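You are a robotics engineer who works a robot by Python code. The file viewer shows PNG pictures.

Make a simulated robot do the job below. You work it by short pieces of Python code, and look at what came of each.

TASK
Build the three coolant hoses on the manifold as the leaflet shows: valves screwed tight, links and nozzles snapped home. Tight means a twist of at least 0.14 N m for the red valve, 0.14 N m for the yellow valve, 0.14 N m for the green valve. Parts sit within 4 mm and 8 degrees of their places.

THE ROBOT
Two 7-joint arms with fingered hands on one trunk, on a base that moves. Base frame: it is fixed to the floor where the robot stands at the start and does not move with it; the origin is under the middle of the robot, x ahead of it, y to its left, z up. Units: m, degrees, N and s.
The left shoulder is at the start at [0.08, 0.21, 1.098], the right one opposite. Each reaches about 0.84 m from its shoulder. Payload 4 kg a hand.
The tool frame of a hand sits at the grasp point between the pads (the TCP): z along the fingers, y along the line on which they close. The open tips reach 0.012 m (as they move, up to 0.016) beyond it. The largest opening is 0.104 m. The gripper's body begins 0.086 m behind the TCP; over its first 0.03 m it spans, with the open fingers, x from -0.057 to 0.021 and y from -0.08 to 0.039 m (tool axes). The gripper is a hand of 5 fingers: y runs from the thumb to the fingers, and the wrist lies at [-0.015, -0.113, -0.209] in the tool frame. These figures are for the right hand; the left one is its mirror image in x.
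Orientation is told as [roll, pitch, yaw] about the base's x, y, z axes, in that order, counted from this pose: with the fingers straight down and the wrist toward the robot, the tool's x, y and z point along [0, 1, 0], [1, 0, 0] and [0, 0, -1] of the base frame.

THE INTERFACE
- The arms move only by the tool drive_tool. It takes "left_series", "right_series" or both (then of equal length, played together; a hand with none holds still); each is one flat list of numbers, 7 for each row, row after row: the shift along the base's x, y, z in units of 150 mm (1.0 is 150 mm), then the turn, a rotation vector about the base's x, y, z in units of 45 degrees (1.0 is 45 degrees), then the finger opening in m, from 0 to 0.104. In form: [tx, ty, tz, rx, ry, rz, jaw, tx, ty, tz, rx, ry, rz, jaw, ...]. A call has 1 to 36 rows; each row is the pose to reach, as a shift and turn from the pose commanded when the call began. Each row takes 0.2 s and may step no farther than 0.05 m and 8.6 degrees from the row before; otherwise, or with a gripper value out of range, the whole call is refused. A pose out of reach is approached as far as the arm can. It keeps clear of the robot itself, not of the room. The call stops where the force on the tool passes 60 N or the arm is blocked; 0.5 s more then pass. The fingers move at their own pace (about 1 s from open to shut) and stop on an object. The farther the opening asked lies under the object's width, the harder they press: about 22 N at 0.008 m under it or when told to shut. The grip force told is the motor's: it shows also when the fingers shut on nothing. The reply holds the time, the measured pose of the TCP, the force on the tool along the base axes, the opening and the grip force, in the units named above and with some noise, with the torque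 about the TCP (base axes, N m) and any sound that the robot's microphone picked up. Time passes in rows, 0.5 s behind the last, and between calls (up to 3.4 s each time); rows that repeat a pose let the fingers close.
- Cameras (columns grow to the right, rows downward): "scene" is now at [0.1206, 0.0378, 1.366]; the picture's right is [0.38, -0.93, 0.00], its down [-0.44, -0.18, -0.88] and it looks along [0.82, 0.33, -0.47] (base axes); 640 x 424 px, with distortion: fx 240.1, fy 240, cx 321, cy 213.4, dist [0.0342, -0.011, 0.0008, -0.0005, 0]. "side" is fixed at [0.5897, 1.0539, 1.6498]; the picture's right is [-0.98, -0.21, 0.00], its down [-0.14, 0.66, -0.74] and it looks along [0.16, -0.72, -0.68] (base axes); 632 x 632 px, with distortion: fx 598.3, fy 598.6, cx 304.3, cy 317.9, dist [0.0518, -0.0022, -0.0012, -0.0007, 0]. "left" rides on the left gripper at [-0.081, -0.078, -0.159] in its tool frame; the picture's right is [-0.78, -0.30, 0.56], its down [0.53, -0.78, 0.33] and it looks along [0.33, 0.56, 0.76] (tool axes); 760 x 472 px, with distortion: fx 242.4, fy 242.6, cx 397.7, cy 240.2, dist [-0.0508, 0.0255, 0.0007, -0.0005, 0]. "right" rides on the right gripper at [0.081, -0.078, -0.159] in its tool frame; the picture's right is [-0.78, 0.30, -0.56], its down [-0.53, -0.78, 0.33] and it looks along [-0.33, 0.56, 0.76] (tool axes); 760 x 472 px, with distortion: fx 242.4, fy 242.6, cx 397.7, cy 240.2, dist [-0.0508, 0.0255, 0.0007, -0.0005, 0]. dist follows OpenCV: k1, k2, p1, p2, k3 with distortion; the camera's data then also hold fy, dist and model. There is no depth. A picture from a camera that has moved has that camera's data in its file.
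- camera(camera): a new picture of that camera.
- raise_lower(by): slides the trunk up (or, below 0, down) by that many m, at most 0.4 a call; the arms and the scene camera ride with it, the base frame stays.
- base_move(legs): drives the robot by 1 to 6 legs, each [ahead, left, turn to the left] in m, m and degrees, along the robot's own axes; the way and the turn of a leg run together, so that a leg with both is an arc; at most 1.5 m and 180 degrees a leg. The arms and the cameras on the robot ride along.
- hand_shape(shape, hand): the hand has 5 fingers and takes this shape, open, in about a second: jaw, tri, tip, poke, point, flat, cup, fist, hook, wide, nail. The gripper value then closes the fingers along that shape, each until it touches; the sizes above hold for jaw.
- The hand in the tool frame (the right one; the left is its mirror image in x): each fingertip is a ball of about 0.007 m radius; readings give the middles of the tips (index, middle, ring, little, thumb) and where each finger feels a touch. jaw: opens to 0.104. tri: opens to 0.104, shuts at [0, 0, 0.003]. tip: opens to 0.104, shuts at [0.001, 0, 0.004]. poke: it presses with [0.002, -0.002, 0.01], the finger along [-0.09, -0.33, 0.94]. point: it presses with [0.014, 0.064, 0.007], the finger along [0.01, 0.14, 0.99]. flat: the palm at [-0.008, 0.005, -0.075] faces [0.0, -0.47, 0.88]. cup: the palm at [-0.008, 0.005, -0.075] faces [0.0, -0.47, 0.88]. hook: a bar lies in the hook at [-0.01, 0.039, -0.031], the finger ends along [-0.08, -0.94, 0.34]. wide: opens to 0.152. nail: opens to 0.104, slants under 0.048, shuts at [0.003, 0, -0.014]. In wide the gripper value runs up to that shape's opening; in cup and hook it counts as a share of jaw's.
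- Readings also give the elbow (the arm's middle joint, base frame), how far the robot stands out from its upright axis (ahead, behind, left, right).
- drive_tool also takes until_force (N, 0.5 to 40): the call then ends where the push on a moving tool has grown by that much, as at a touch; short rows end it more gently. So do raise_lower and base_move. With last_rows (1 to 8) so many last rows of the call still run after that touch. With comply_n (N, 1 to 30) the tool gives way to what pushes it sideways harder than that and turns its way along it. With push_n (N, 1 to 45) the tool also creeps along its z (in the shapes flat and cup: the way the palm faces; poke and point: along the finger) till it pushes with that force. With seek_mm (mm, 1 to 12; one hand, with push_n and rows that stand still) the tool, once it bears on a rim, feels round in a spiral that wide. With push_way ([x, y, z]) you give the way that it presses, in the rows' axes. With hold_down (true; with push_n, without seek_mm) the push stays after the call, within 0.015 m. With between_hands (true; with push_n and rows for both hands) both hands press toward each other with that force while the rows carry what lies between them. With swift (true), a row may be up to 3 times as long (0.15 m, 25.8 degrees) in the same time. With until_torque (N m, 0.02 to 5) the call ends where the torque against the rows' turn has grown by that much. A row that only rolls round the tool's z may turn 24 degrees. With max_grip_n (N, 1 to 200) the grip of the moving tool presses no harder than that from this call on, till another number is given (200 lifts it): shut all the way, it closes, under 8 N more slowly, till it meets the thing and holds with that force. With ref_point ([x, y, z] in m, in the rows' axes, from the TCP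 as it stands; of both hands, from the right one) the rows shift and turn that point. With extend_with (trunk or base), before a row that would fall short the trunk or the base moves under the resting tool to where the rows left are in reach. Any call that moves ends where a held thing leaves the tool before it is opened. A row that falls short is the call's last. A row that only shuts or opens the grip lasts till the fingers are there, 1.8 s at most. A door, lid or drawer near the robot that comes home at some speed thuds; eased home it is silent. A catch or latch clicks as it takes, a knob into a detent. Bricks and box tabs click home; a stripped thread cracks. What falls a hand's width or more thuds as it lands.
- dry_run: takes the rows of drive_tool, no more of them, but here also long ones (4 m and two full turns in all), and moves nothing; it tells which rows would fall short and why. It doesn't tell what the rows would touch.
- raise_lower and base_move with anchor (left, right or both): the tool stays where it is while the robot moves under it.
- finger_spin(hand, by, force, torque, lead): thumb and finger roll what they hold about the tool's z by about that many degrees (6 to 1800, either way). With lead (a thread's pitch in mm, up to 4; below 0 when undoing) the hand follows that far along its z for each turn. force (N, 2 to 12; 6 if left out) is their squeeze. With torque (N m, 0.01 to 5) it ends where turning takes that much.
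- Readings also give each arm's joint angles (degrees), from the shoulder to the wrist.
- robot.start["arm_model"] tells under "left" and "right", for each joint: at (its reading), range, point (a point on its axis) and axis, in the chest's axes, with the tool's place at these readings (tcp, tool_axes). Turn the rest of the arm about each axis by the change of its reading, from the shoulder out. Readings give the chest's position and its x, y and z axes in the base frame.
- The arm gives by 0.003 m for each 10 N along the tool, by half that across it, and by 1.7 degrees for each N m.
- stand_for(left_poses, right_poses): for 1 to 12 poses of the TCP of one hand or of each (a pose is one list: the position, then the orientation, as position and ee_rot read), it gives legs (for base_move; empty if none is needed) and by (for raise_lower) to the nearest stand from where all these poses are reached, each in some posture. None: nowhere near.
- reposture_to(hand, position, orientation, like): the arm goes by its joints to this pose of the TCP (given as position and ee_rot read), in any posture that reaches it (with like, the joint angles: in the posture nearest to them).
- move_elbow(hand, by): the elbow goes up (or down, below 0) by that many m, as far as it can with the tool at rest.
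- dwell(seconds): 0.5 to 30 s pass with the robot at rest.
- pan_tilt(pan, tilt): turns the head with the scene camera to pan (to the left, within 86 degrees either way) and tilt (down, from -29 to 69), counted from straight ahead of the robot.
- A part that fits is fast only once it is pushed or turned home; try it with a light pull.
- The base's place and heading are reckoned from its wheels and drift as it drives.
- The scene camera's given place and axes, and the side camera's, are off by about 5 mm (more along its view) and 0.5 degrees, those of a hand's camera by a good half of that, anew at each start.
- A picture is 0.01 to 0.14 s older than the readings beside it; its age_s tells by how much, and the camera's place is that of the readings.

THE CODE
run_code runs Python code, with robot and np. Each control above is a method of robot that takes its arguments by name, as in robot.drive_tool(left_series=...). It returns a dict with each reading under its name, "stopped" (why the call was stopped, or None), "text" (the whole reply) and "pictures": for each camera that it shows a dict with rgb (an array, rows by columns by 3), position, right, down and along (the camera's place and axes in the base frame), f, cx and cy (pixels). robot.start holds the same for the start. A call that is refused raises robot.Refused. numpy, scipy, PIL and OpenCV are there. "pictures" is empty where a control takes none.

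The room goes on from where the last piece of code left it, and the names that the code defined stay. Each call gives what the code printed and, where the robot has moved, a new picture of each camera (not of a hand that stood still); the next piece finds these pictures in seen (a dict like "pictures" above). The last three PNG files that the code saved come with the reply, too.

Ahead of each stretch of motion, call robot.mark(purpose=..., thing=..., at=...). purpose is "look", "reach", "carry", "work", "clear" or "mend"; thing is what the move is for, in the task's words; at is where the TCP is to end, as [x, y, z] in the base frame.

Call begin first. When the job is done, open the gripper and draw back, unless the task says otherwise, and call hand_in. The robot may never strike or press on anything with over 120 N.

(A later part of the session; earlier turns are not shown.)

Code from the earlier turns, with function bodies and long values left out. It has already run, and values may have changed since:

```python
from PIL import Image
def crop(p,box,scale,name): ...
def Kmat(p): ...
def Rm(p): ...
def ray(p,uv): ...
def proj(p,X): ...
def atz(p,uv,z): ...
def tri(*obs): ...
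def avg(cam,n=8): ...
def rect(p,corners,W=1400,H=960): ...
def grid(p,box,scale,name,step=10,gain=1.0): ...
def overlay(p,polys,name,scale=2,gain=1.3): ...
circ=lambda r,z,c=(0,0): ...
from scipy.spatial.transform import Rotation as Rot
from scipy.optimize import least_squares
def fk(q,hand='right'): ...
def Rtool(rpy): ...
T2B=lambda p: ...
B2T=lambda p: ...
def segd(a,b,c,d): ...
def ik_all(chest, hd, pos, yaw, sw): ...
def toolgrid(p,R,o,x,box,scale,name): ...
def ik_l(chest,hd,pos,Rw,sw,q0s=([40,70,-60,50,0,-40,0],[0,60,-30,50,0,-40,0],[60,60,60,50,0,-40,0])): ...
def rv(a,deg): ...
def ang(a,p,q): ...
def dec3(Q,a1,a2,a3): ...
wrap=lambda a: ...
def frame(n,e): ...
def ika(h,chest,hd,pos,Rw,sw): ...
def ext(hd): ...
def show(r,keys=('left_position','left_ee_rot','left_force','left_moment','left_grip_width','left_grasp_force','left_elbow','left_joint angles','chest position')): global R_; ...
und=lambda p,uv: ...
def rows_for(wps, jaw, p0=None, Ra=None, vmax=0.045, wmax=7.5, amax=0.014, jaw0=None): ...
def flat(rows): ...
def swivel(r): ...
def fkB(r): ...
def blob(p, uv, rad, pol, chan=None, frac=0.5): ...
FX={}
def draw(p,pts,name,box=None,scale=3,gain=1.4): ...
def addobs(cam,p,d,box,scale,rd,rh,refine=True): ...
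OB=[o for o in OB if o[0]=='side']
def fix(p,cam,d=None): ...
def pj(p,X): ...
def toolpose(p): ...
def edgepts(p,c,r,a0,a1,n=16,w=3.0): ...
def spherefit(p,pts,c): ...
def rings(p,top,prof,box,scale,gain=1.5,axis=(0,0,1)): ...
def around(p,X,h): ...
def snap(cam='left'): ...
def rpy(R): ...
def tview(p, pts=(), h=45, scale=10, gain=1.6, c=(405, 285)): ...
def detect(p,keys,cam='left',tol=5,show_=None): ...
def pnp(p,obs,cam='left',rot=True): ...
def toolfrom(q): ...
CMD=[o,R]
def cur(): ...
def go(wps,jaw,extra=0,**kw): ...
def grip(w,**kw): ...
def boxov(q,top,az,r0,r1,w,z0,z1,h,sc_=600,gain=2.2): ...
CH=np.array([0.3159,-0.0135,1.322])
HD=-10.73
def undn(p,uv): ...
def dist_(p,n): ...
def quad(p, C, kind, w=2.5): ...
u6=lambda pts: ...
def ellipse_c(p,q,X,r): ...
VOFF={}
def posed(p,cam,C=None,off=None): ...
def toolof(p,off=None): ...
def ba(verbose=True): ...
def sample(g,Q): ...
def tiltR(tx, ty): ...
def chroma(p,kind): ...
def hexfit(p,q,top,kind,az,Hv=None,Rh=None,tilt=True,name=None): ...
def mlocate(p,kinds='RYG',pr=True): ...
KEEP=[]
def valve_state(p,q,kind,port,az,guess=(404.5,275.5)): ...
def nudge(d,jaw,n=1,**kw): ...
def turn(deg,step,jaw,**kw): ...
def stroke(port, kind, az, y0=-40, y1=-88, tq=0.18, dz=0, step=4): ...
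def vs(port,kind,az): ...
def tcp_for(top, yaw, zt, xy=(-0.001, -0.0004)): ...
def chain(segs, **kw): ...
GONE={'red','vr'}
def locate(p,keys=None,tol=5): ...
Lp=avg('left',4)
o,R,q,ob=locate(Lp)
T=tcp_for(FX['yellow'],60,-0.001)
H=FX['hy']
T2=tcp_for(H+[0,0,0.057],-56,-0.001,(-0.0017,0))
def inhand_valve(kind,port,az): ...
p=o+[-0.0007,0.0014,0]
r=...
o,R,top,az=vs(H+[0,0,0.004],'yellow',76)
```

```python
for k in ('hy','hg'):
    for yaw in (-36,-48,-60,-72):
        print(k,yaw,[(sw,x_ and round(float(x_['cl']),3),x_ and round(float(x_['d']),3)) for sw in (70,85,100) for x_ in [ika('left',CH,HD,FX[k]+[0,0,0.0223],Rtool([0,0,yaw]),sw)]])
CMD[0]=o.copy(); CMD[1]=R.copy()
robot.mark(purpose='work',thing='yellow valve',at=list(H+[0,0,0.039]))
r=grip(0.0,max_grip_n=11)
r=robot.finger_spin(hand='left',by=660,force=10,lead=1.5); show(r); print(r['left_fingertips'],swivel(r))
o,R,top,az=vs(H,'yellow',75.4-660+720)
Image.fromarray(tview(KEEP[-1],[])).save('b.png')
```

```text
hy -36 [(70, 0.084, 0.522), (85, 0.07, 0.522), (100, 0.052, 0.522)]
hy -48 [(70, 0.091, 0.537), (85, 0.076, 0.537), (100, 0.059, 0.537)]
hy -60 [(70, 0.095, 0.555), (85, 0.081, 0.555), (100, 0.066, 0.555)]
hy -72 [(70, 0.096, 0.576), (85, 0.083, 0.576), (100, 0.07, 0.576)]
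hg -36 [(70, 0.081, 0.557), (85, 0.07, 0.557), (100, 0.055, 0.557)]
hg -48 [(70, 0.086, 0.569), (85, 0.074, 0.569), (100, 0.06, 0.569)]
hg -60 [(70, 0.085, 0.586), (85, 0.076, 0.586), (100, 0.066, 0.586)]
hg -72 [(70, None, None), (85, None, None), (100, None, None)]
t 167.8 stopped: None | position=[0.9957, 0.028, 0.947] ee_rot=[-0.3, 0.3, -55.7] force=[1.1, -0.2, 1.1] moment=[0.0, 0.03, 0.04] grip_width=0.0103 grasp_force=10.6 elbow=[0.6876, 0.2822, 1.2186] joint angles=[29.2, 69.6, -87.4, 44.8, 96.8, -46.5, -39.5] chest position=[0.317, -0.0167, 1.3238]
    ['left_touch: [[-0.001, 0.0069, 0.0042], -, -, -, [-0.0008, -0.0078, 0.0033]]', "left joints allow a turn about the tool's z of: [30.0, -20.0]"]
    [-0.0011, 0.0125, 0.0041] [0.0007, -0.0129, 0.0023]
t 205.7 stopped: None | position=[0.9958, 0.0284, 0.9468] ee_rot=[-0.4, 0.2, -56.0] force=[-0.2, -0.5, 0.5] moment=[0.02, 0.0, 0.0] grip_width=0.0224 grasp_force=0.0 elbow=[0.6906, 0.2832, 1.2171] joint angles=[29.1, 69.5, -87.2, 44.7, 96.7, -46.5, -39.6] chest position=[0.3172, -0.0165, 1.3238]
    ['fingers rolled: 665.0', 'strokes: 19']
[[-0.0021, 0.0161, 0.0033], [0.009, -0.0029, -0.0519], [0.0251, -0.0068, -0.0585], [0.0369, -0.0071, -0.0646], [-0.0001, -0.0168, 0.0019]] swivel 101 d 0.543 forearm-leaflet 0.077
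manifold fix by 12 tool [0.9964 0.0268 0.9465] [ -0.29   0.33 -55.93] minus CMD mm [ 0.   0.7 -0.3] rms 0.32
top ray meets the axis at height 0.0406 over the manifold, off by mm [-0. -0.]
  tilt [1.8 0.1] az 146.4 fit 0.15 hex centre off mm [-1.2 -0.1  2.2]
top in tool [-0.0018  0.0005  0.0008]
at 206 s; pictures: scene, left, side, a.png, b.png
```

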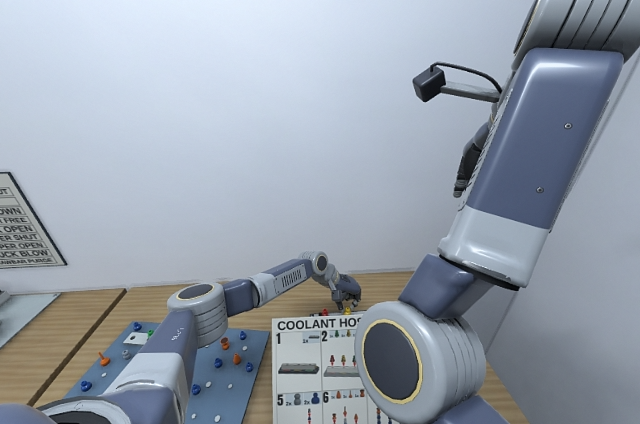

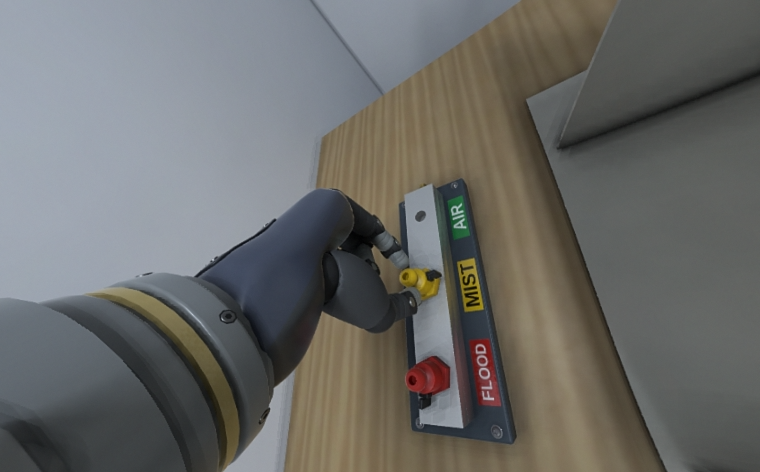

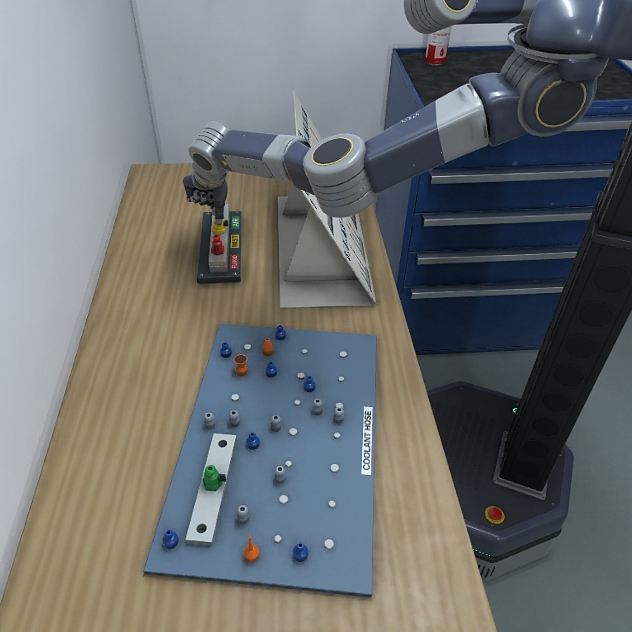

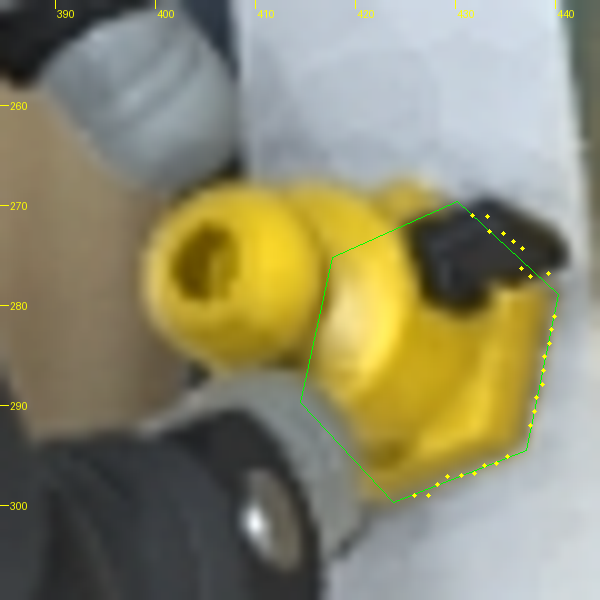

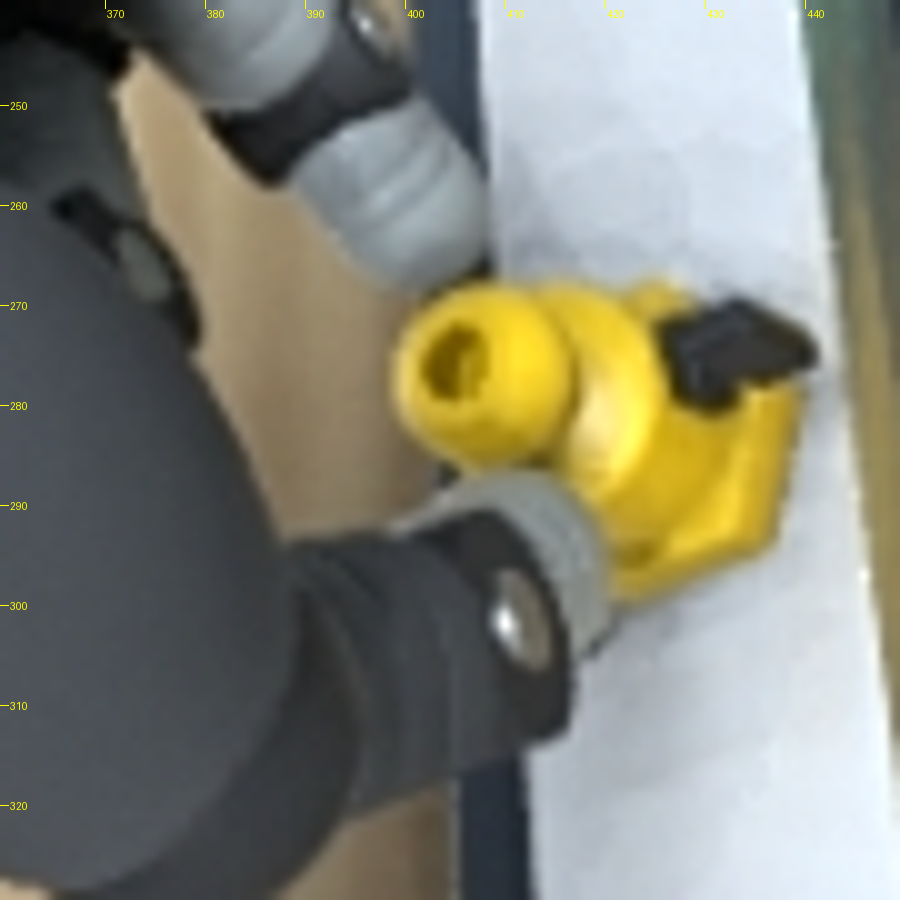

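```python
CMD[0]=o.copy(); CMD[1]=R.copy()
r=nudge(R@np.array([-0.0008,0.0005,0.0016]),0.0,max_grip_n=12)
r=robot.finger_spin(hand='left',by=150,force=11,lead=1.5); show(r); print(r['left_fingertips'],swivel(r))
o,R,top,az=vs(H,'yellow',100)
Image.fromarray(tview(KEEP[-1],[])).save('b.png')
```

```text
t 206.4 stopped: None | position=[0.9957, 0.027, 0.9447] ee_rot=[-0.3, 0.2, -55.7] force=[1.0, -0.3, 0.7] moment=[0.01, 0.0, 0.01] grip_width=0.0111 grasp_force=10.7 elbow=[0.6915, 0.2821, 1.2171] joint angles=[28.9, 69.4, -87.2, 44.5, 96.7, -46.4, -39.7] chest position=[0.317, -0.0164, 1.3238]
    ['left_touch: [[-0.0002, 0.0075, 0.0043], -, -, -, [-0.0005, -0.0094, 0.0036]]', "left joints allow a turn about the tool's z of: [30.0, -20.0]"]
t 217.2 stopped: None | position=[0.9953, 0.0272, 0.9464] ee_rot=[-0.4, 0.2, -56.0] force=[-0.2, -0.2, -0.3] moment=[-0.01, -0.03, -0.01] grip_width=0.0177 grasp_force=0.1 elbow=[0.6897, 0.2811, 1.2158] joint angles=[29.1, 69.5, -87.2, 44.8, 96.5, -46.5, -39.5] chest position=[0.3171, -0.0165, 1.3238]
    ['fingers rolled: 151.0', 'strokes: 5']
[[-0.0038, 0.0178, 0.0048], [0.009, -0.0017, -0.0394], [0.0246, -0.0055, -0.0486], [0.0361, -0.0077, -0.0562], [0.0046, -0.0191, 0.0028]] swivel 101 d 0.543 forearm-leaflet 0.076
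manifold fix by 12 tool [0.9961 0.026  0.9461] [ -0.26   0.39 -55.95] minus CMD mm [0.  0.1 1.2] rms 0.26
top ray meets the axis at height 0.0392 over the manifold, off by mm [-0.1 -0.3]
  tilt [ 0.5 -0. ] az 96.0 fit 0.13 hex centre off mm [-0.4 -0.3  0.8]
top in tool [-0.0013  0.0002  0.0019]
at 217 s; pictures: scene, left, side, a.png, b.png
```

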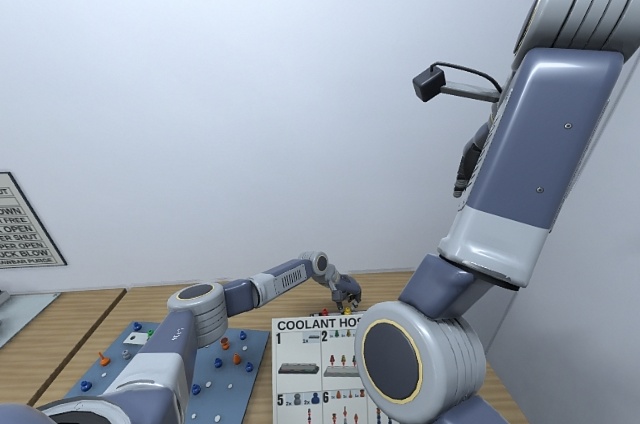

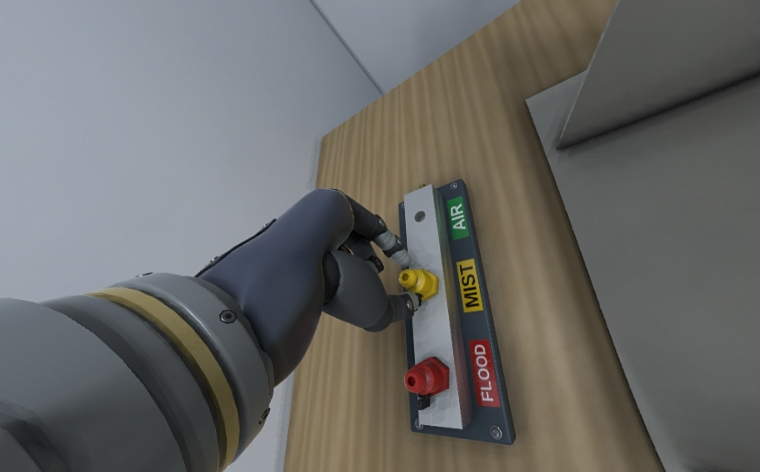

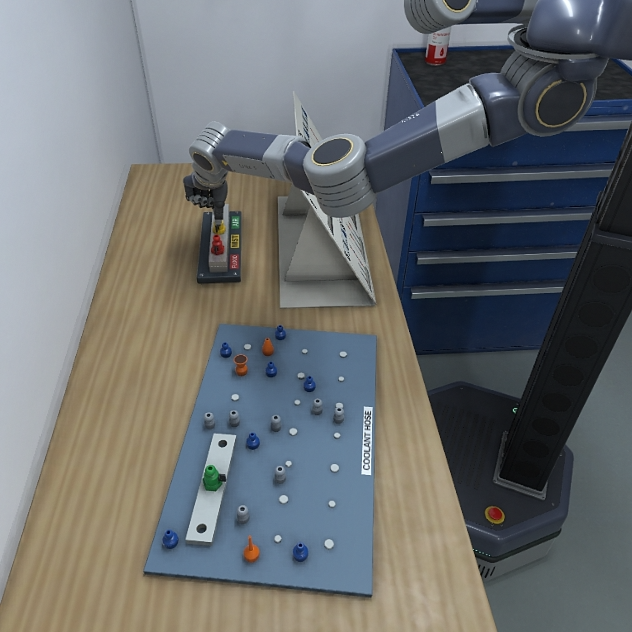

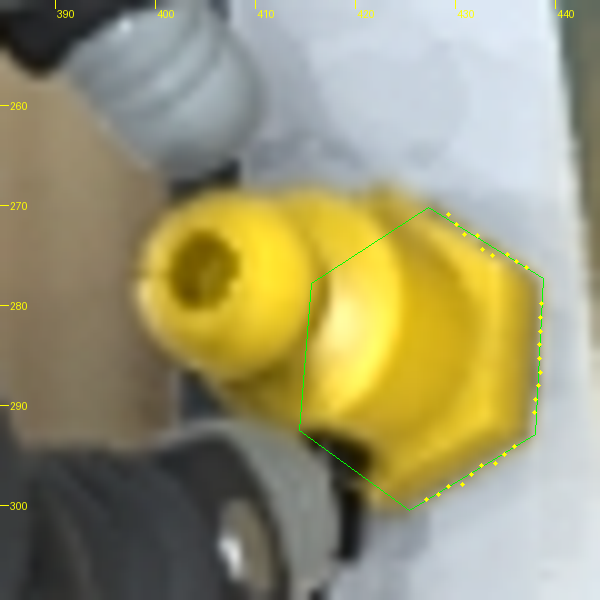

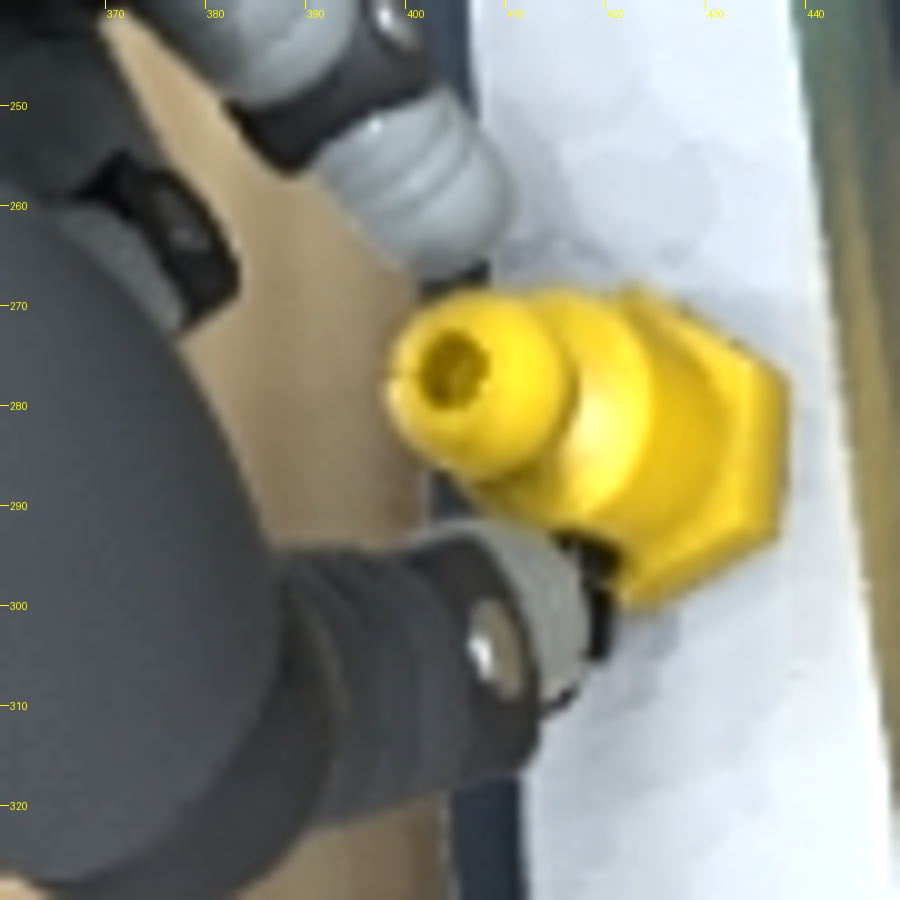

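```python
CMD[0]=o.copy(); CMD[1]=R.copy()
T=tcp_for(H+[0,0,0.040],-44,-0.0183,(-0.0007,0))
robot.mark(purpose='work',thing='yellow valve',at=list(T))
r=robot.move_elbow(hand='left',by=0.04); show(r); print(swivel(r))
r=chain([(None,0.042,{}),([((T[0],T[1],0.944),(0,0,-45)),(T,(0,0,-44))],0.04,dict(vmax=0.02,wmax=8))])
Lb=avg('left',4); o,R,q,ob=mlocate(Lb); print('axis in tool',R.T@(H+[0,0,0.019]-o)); Image.fromarray(tview(Lb)).save('a.png')
```

```text
t 218.1 stopped: None | position=[0.9959, 0.0265, 0.9451] ee_rot=[-0.3, 0.2, -56.0] force=[0.0, -0.6, -0.3] moment=[0.0, 0.03, -0.01] grip_width=0.022 grasp_force=0.1 elbow=[0.7021, 0.2842, 1.2548] joint angles=[28.5, 76.1, -102.8, 44.9, 114.0, -40.2, -41.7] chest position=[0.3165, -0.0145, 1.322]
swivel 83 d 0.544 forearm-leaflet 0.096
5 rows t 220.0 stopped: None | position=[0.9936, 0.0269, 0.925] ee_rot=[-0.3, -0.5, -44.0] force=[-0.1, 0.1, 0.1] moment=[-0.03, 0.02, 0.02] grip_width=0.0403 grasp_force=0.1 elbow=[0.7083, 0.2853, 1.2649] joint angles=[29.0, 77.7, -112.3, 50.8, 107.4, -28.5, -19.5] chest position=[0.3186, -0.0147, 1.3199]
    ["left joints allow a turn about the tool's z of: [40.0, 0.0]"]
    swivel 74 d 0.526 forearm-leaflet 0.084 [0.0004, 0.027, 0.0032] [-0.0006, -0.0281, 0.0029]
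manifold fix by 12 tool [0.9955 0.0253 0.9261] [ -0.08  -0.45 -44.08] minus CMD mm [-0.2 -0.6 -0.7] rms 0.36
axis in tool [-0.0001 -0.0003  0.002 ]
at 220 s; pictures: scene, left, side, a.png
```

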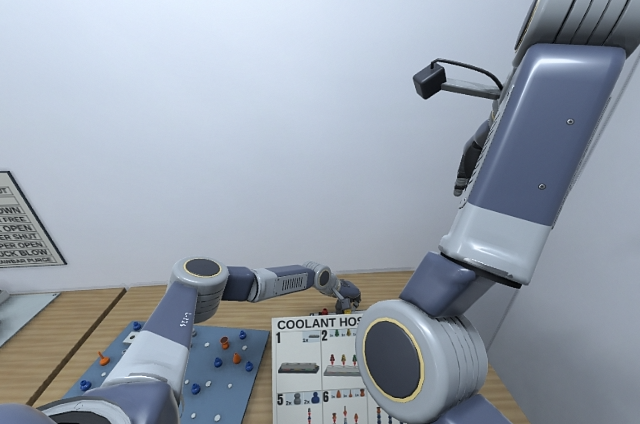

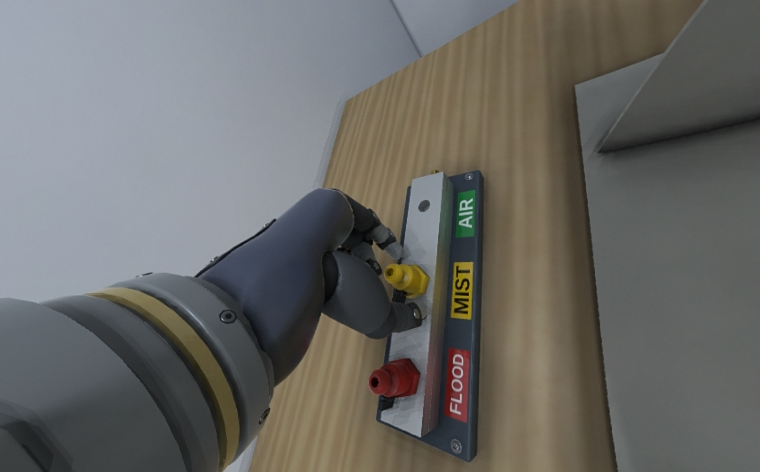

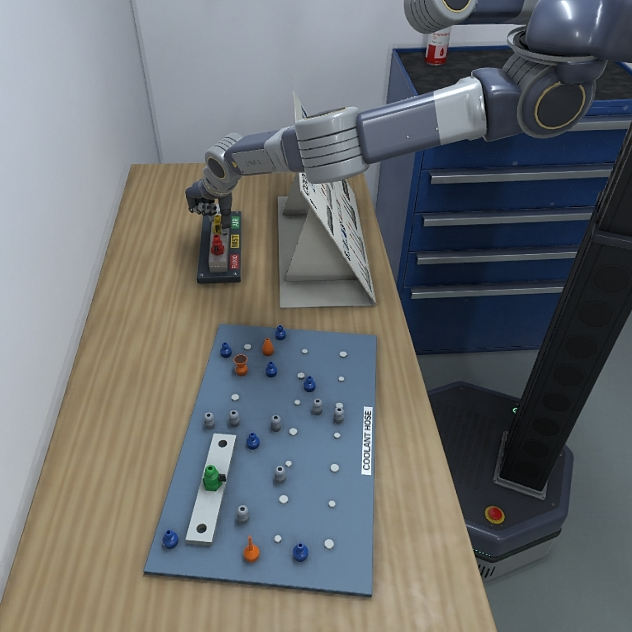

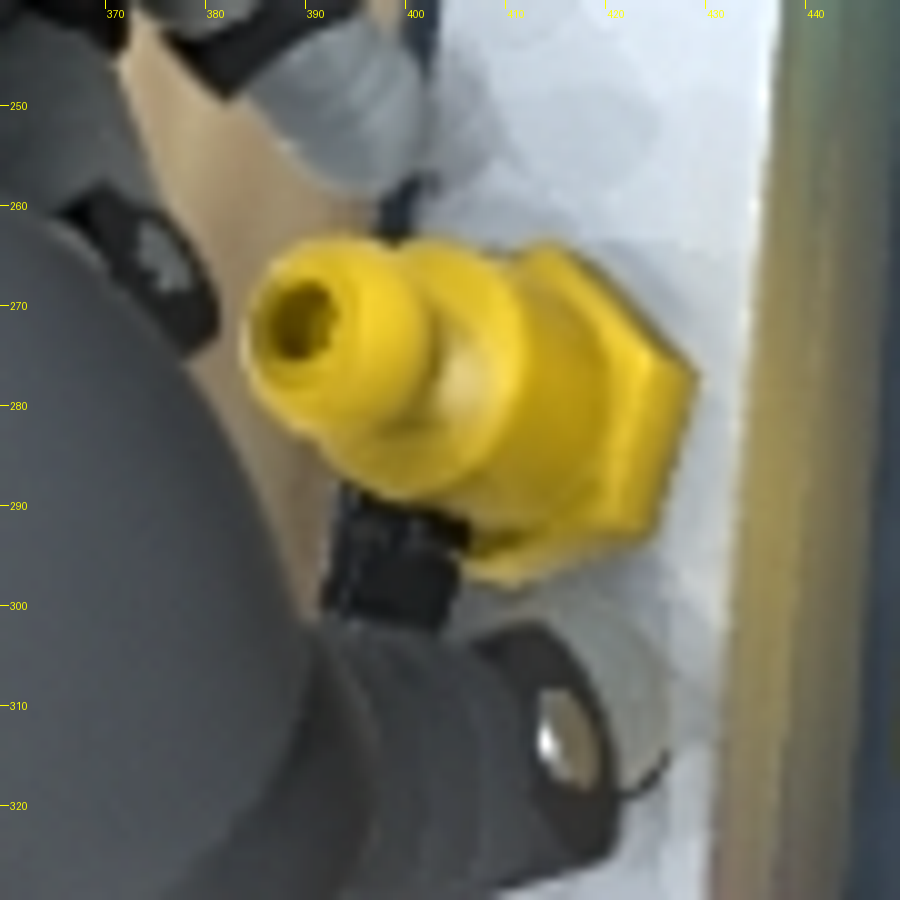

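```python
CMD[0]=o.copy(); CMD[1]=R.copy()
r=grip(0.0,max_grip_n=200)
r=turn(-35,2.5,0.0,until_torque=0.18)
o,R,top,az=vs(H,'yellow',85)
```

```text
t 221.8 stopped: None | position=[0.9934, 0.0267, 0.925] ee_rot=[-0.1, -0.5, -44.1] force=[-2.0, 0.6, 0.6] moment=[0.03, 0.04, -0.06] grip_width=0.0149 grasp_force=21.2 elbow=[0.7039, 0.2844, 1.2624] joint angles=[28.9, 77.7, -112.2, 50.6, 107.5, -28.6, -19.7] chest position=[0.3182, -0.0148, 1.3199]
    ['left_touch: [[-0.0002, 0.0098, 0.004], -, -, -, [0.0001, -0.0102, 0.0033]]', "left joints allow a turn about the tool's z of: [40.0, 0.0]"]
    [0.0001, 0.0143, 0.0039] [-0.0008, -0.0166, 0.0032]
t 225.7 stopped: stopped in row 11 (left hand): the torque grew by the amount asked; the commanded pose is now the measured one | position=[0.9941, 0.0271, 0.9249] ee_rot=[0.0, -0.7, -67.6] force=[-1.1, 2.0, 1.0] moment=[0.02, -0.01, 0.14] grip_width=0.0146 grasp_force=22.1 elbow=[0.7029, 0.2628, 1.227] joint angles=[24.3, 71.5, -95.1, 33.2, 119.2, -49.5, -64.3] chest position=[0.3181, -0.0142, 1.3198]
    ['left_touch: [[-0.0014, 0.0099, 0.0037], -, -, -, [-0.0023, -0.0109, 0.0036]]', "left joints allow a turn about the tool's z of: [10.0, -20.0]", 'stopped in row 11 (left hand): the torque grew by the amount asked; the commanded pose is now the measured one']
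    [0.0001, 0.0143, 0.0039] [-0.0026, -0.0158, 0.0033] swivel 90 d 0.564 forearm-leaflet 0.077
manifold fix by 12 tool [0.9961 0.0259 0.926 ] [ -0.14  -0.61 -67.61] minus CMD mm [ 0.7  0.6 -0.1] rms 0.35
top ray meets the axis at height 0.0394 over the manifold, off by mm [-0. -0.]
  tilt [ 0.9 -0.2] az 85.8 fit 0.12 hex centre off mm [-0.6  0.1  1. ]
top in tool [-0.0011  0.0003 -0.0185]
at 226 s; pictures: scene, left, side, a.png
```

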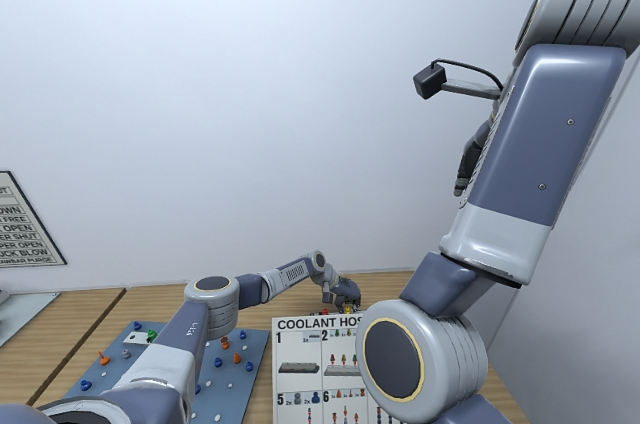

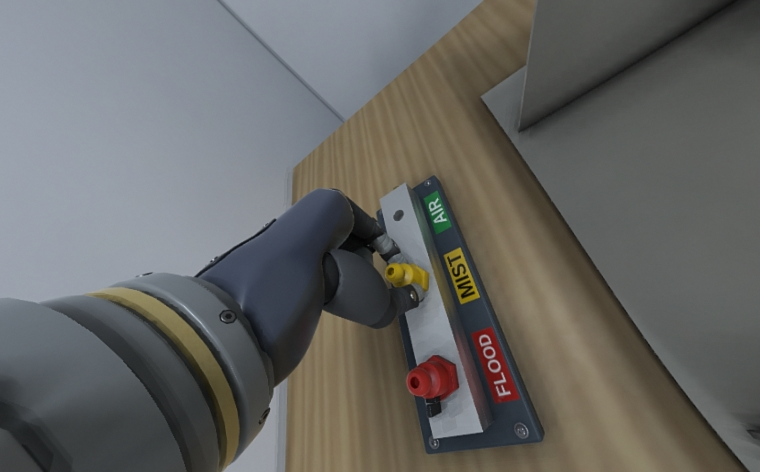

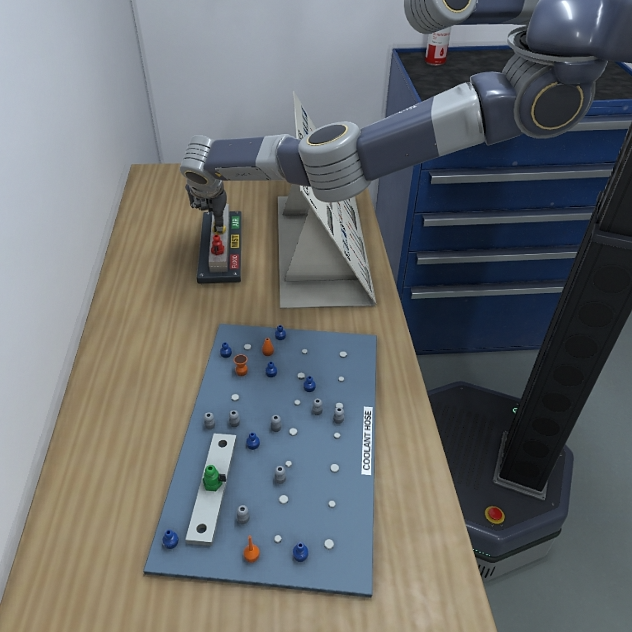

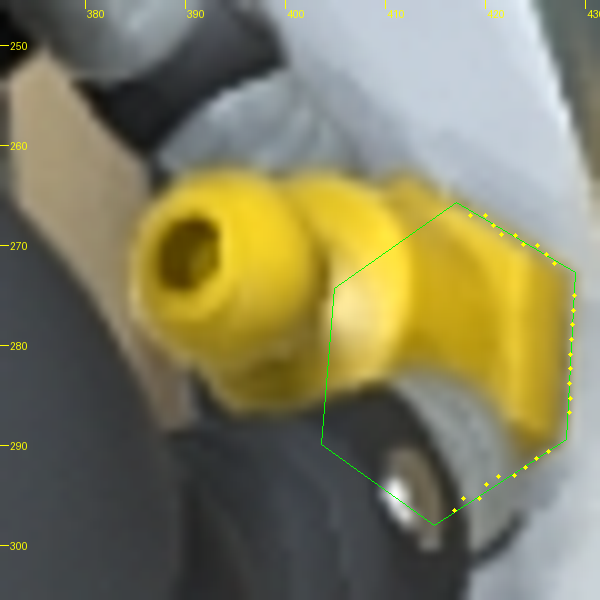

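```python
r=turn(-7,1.75,0.0,until_torque=0.08)
r=robot.dwell(seconds=0.5); show(r,('left_force','left_moment'))
o,R,top,az=vs(H,'yellow',82)
```

```text
t 227.4 stopped: stopped in row 4 (left hand): the torque grew by the amount asked; the commanded pose is now the measured one | position=[0.9936, 0.0271, 0.9248] ee_rot=[-0.2, -0.9, -71.9] force=[-0.3, 1.1, 1.9] moment=[0.0, 0.02, 0.28] grip_width=0.0148 grasp_force=22.1 elbow=[0.7036, 0.2533, 1.2232] joint angles=[22.4, 71.2, -92.6, 28.8, 120.4, -53.9, -71.0] chest position=[0.3183, -0.0147, 1.3198]
    ['left_touch: [[-0.0009, 0.0097, 0.0041], -, -, -, [-0.0013, -0.0115, 0.003]]', "left joints allow a turn about the tool's z of: [10.0, -30.0]", 'stopped in row 4 (left hand): the torque grew by the amount asked; the commanded pose is now the measured one']
    [0.0001, 0.0143, 0.0039] [-0.0018, -0.0149, 0.0024] swivel 92 d 0.572 forearm-leaflet 0.075
t 227.9 stopped: None | force=[-0.7, -0.7, 0.5] moment=[0.0, -0.02, 0.24]
    ['left_touch: [[-0.0013, 0.0096, 0.0036], -, -, -, [-0.0006, -0.0106, 0.0031]]']
manifold fix by 12 tool [0.9956 0.0261 0.9259] [ -0.12  -0.74 -71.99] minus CMD mm [ 0.1  0.8 -0.2] rms 0.30
top ray meets the axis at height 0.0400 over the manifold, off by mm [0.3 0.5]
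  tilt [2.  0.4] az 78.0 fit 0.13 hex centre off mm [-1.1  0.2  1.6]
top in tool [-0.0002  0.0004 -0.0192]
at 228 s; pictures: scene, left, side, a.png
```

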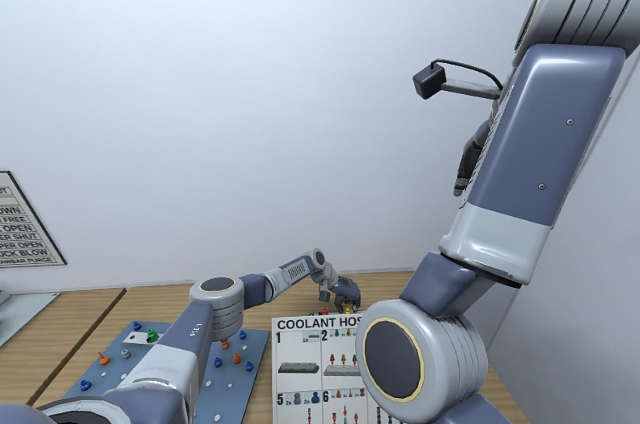

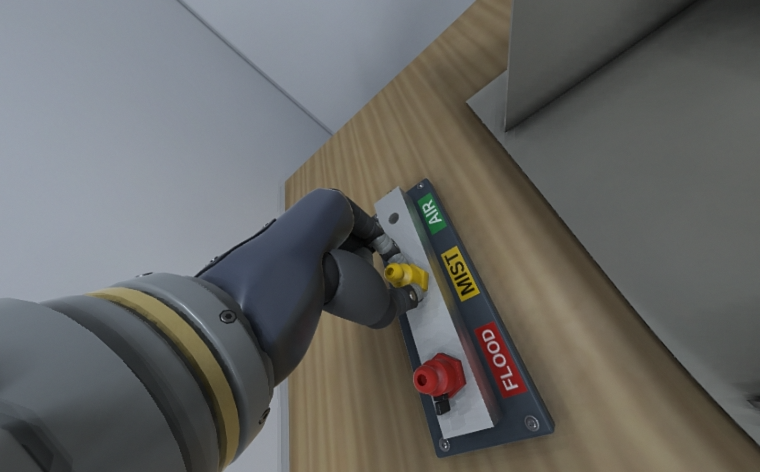

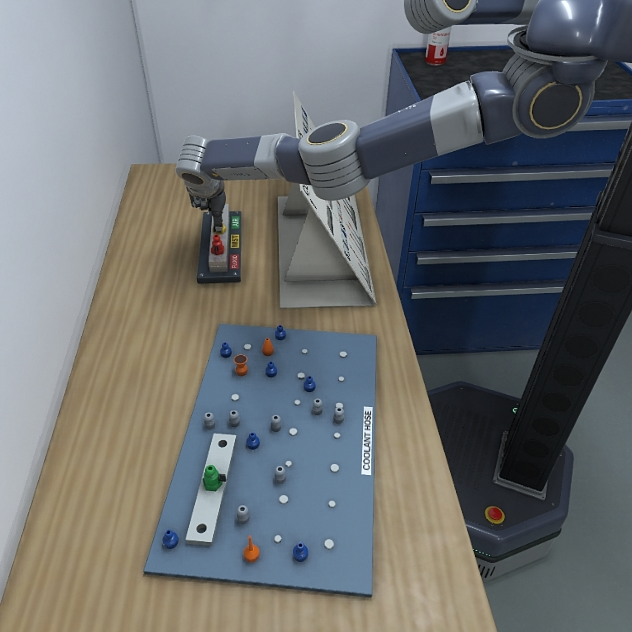

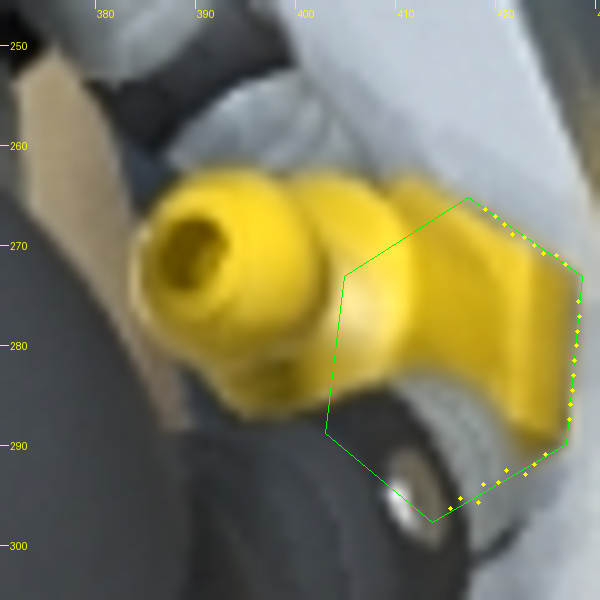

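```python
FX['vy']=np.r_[H[:2],H[2]+0.040]; GONE|={'vy','vg'}
CMD[0]=o.copy(); CMD[1]=R.copy()
robot.mark(purpose='clear',thing='yellow valve',at=[o[0],o[1],0.965])
r=chain([(None,0.038,{}),([((o[0],o[1],0.962),(0,0,-68))],0.038,dict(vmax=0.025))])
T=tcp_for(FX['green'],60,-0.001)
robot.mark(purpose='reach',thing='green valve',at=list(T))
r=chain([([((0.975,0.09,1.0),(0,0,-55)),((0.895,0.37,1.02),(0,0,5)),((T[0],T[1],0.965),(0,0,60)),(T,(0,0,60))],0.036,{})])
Lp=avg('left',4); o,R,q,ob=locate(Lp); print('top in tool',R.T@(FX['green']-o),'green' in ob)
Image.fromarray(tview(Lp,[FX['green']])).save('a.png')
```

```text
4 rows t 230.0 stopped: None | position=[0.9955, 0.027, 0.9613] ee_rot=[0.3, 0.1, -68.4] force=[-0.6, -0.3, -0.4] moment=[-0.01, 0.01, 0.0] grip_width=0.0388 grasp_force=0.0 elbow=[0.7082, 0.2705, 1.2466] joint angles=[26.5, 75.3, -94.9, 38.6, 116.3, -51.5, -59.1] chest position=[0.3186, -0.0149, 1.3198]
    ["left joints allow a turn about the tool's z of: [20.0, -20.0]"]
    swivel 89 d 0.555 forearm-leaflet 0.103 [-0.0001, 0.0263, 0.0038] [0.0002, -0.027, 0.0034]
22 rows t 234.8 stopped: None | position=[0.8095, 0.6145, 0.9185] ee_rot=[0.0, 0.1, 59.9] force=[-0.7, 0.9, -0.5] moment=[0.0, 0.01, 0.0] grip_width=0.0352 grasp_force=0.1 elbow=[0.4926, 0.4687, 1.2993] joint angles=[85.4, 84.3, -125.6, 60.3, 59.7, -36.1, 75.0] chest position=[0.3161, -0.0125, 1.3171]
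    ["left joints allow a turn about the tool's z of: [20.0, -70.0]"]
    swivel 61 d 0.502 forearm-leaflet 0.342 [0.0, 0.0247, 0.0035] [0.0009, -0.0256, 0.0032]
tray fix by 10 bad {} tool [0.8096 0.6138 0.9181] [ 0.11  0.21 59.89] minus CMD mm [-1.8  0.6 -0.1] rms 0.14
top in tool [-0.0029 -0.     -0.0011] True
at 235 s; pictures: scene, left, side, a.png
```

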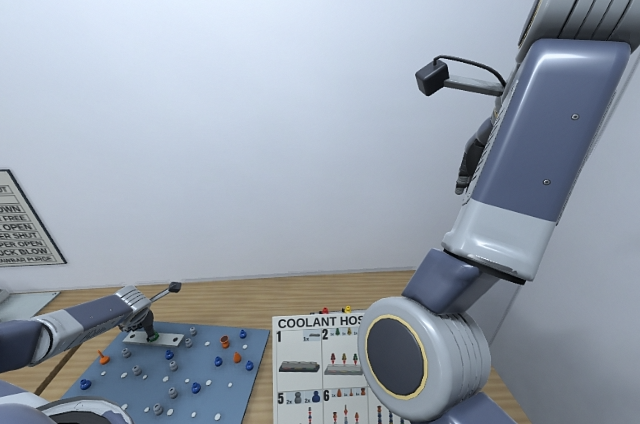

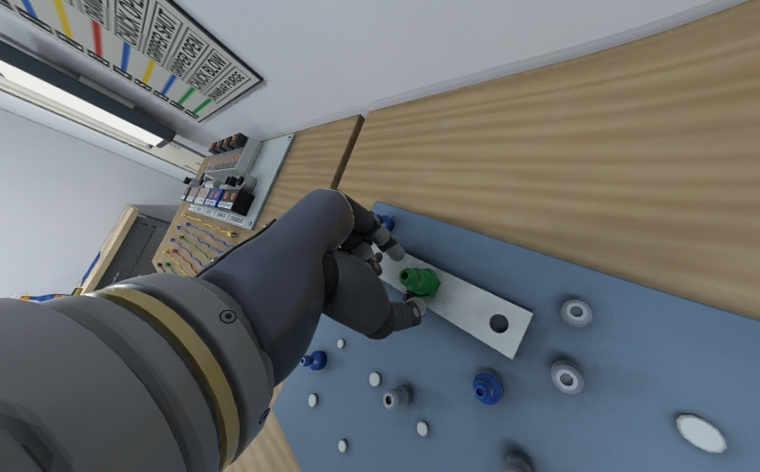

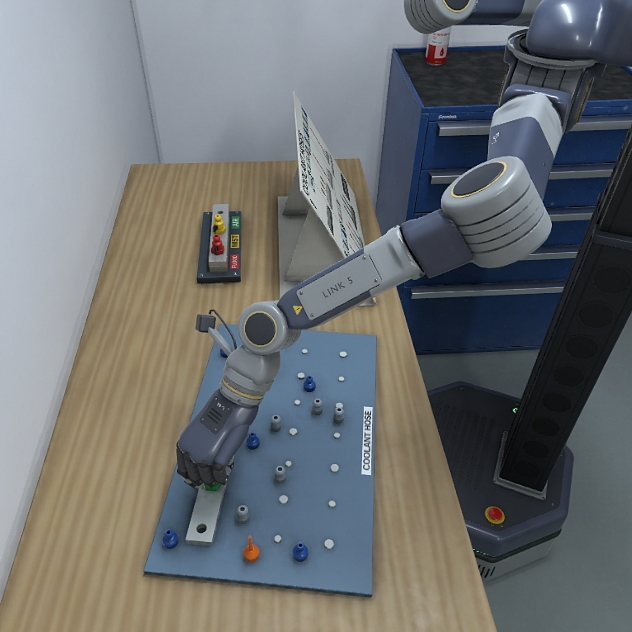

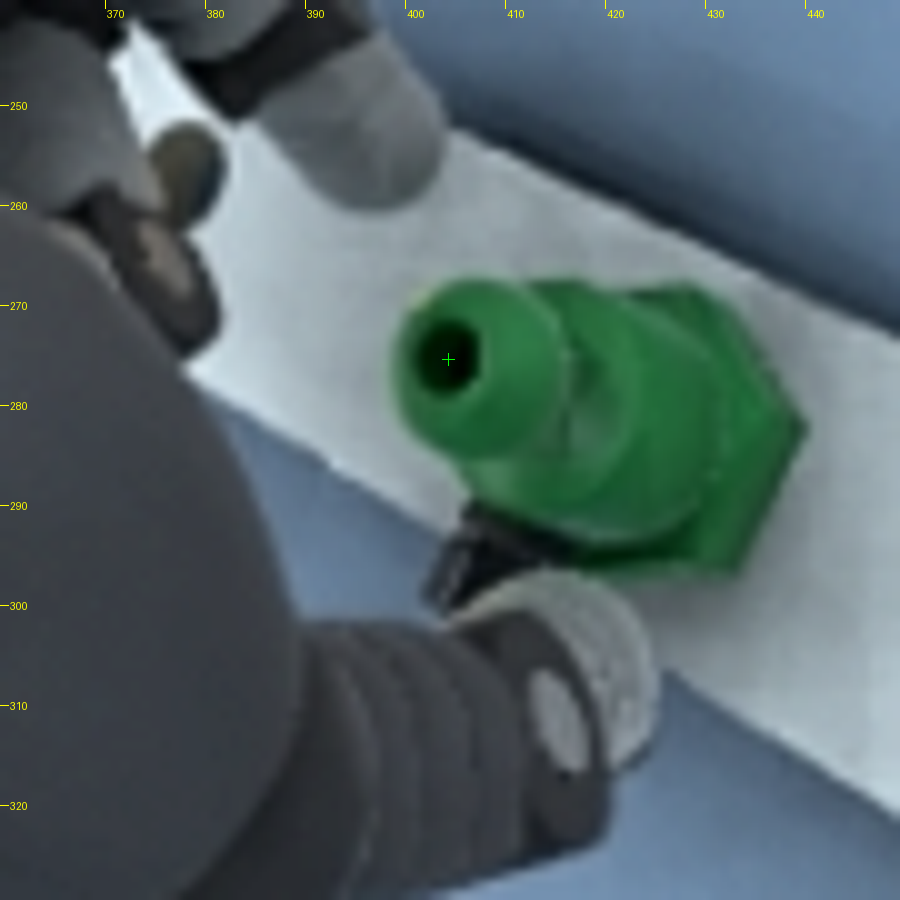

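```python
for k,v in ob.items(): OB.append(('left',Lp,k,v))
CMD[0]=o.copy(); CMD[1]=R.copy(); T=tcp_for(FX['green'],60,-0.001)
r=chain([([(T,(0,0,60))],0.026,{}),(None,0.0,{})],max_grip_n=7)
assert 0.0095<r['left_grip_width']<0.0165 and abs(r['left_fingertips'][4][1]+r['left_fingertips'][0][1])<0.005
GONE.add('green'); H=FX['hg']; T2=tcp_for(H+[0,0,0.057],-50,-0.001,(-0.0013,0))
robot.mark(purpose='carry',thing='green valve',at=list(H+[0,0,0.043]))
r=chain([([(T+[0,0,0.02],(0,0,60)),(T+[0.005,-0.02,0.075],(0,0,55)),((0.895,0.35,1.03),(0,0,5)),((0.985,0.05,1.025),(0,0,-45)),((T2[0],T2[1],0.995),(0,0,-50)),(T2,(0,0,-50))],0.0,dict(amax=0.01))])
o,R,top,stub=inhand_valve('green',H,187-110+4)
```

```text
2 rows t 236.6 stopped: None | position=[0.8118, 0.6137, 0.9171] ee_rot=[0.0, 0.1, 59.9] force=[1.5, -1.0, 0.0] moment=[0.0, -0.06, 0.01] grip_width=0.0102 grasp_force=7.1 elbow=[0.4979, 0.4678, 1.2973] joint angles=[85.0, 84.2, -125.4, 59.8, 59.9, -36.1, 74.7] chest position=[0.3162, -0.0125, 1.3171]
    ['left_touch: [[-0.0012, 0.0064, 0.0036], -, -, -, [-0.0011, -0.0093, 0.0033]]', "left joints allow a turn about the tool's z of: [20.0, -70.0]"]
    swivel 61 d 0.503 forearm-leaflet 0.341 [-0.0011, 0.0109, 0.004] [0.0004, -0.0151, 0.003]
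24 rows t 242.2 stopped: None | position=[1.0187, -0.0466, 0.96] ee_rot=[-0.1, -0.2, -50.1] force=[-0.1, 0.7, 0.6] moment=[0.0, 0.0, 0.02] grip_width=0.0095 grasp_force=7.6 elbow=[0.7215, 0.221, 1.2502] joint angles=[15.9, 75.8, -97.1, 36.0, 104.1, -39.7, -27.7] chest position=[0.3155, -0.0157, 1.3216]
    ['left_touch: [[-0.0015, 0.0062, 0.0037], -, -, -, [-0.0017, -0.0098, 0.0029]]', "left joints allow a turn about the tool's z of: [20.0, -10.0]"]
    swivel 87 d 0.563 forearm-leaflet 0.097 [-0.0001, 0.0095, 0.0036] [-0.0006, -0.0153, 0.0035]
manifold fix by 8 tool [ 1.0194 -0.0485  0.9606] [  0.03  -0.17 -50.22] minus CMD mm [ 1.5 -1.4  0. ] rms 0.44
top px [403.082  277.3971] in tool [-0.0011 -0.0011 -0.001 ] tilt [ 2.2 -1.1] az 82.1 fit 0.15 stub-port mm [-0.8  0.5 11.1]
at 242 s; pictures: scene, left, side, a.png
```

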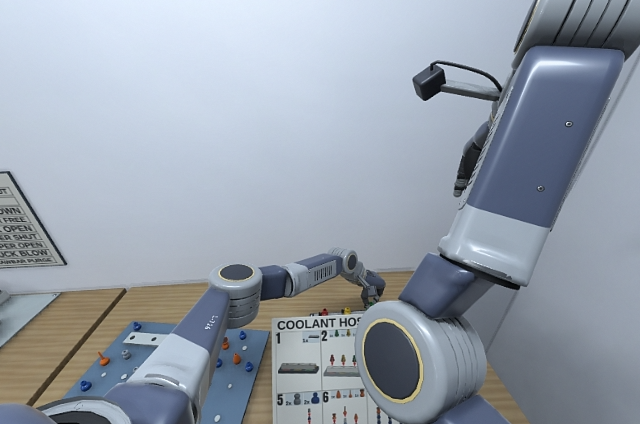

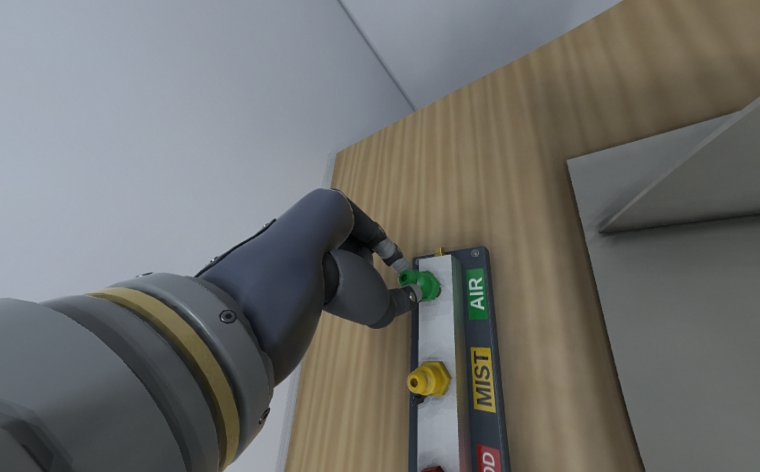

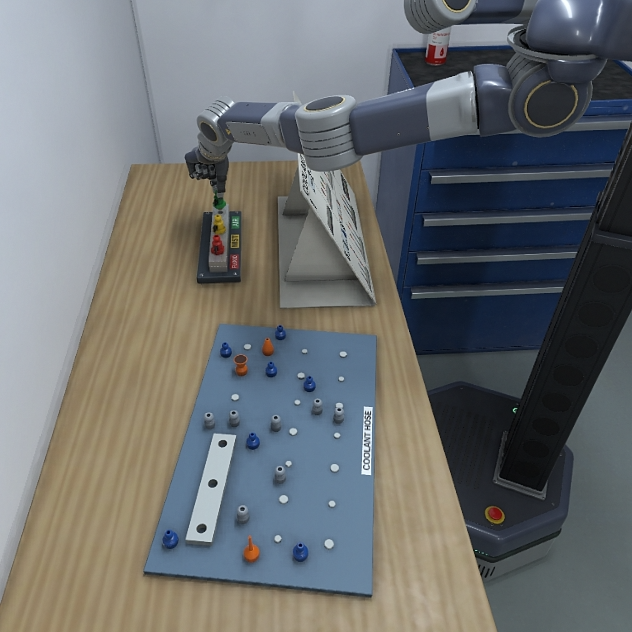

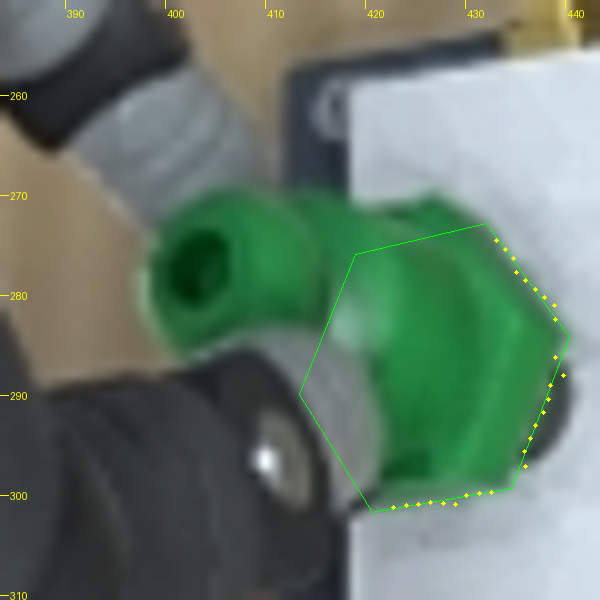

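```python
CMD[0]=o.copy(); CMD[1]=R.copy(); p=o+[-0.0004,-0.0003,0]
r=chain([([((p[0],p[1],0.954),(0,0,-50))],0.0,dict(vmax=0.004,amax=0.006)),([((p[0],p[1],0.9425),(0,0,-50))],0.0,dict(vmax=0.002,amax=0.004))],until_force=2.0,max_grip_n=9)
o,R,top,az=vs(H+[0,0,0.004],'green',82)
```

```text
8 rows t 244.2 stopped: stopped in row 7 (left hand): the force on the tool changed by as much as was asked; the commanded pose now lies on the row's line, as far along as the tool got | position=[1.0174, -0.0464, 0.9466] ee_rot=[-0.1, -0.1, -50.1] force=[-2.0, 0.7, -0.3] moment=[0.0, 0.01, 0.0] grip_width=0.0104 grasp_force=9.5 elbow=[0.7162, 0.2165, 1.2417] joint angles=[15.1, 74.1, -96.2, 34.2, 103.9, -39.1, -29.5] chest position=[0.3174, -0.0146, 1.3221]
    ['left_touch: [[-0.0012, 0.0059, 0.0041], -, -, -, [-0.0023, -0.0099, 0.0033]]', "left joints allow a turn about the tool's z of: [20.0, -10.0]", "stopped in row 7 (left hand): the force on the tool changed by as much as was asked; the commanded pose now lies on the row's line, as far along as the tool got"]
    swivel 89 d 0.564 forearm-leaflet 0.086 [-0.0013, 0.0092, 0.004] [-0.0027, -0.015, 0.0031]
    CMD reset to the reading
manifold fix by 8 tool [ 1.0186 -0.0478  0.9475] [ -0.02  -0.13 -50.2 ] minus CMD mm [ 1.2 -1.4  0.9] rms 0.42
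top ray meets the axis at height 0.0393 over the manifold, off by mm [0.1 0.8]
  tilt [0.8 0.3] az 82.4 fit 0.15 hex centre off mm [-0.5  0.6  0.9]
top in tool [-0.0009 -0.0016 -0.0003]
at 244 s; pictures: scene, left, side, a.png
```

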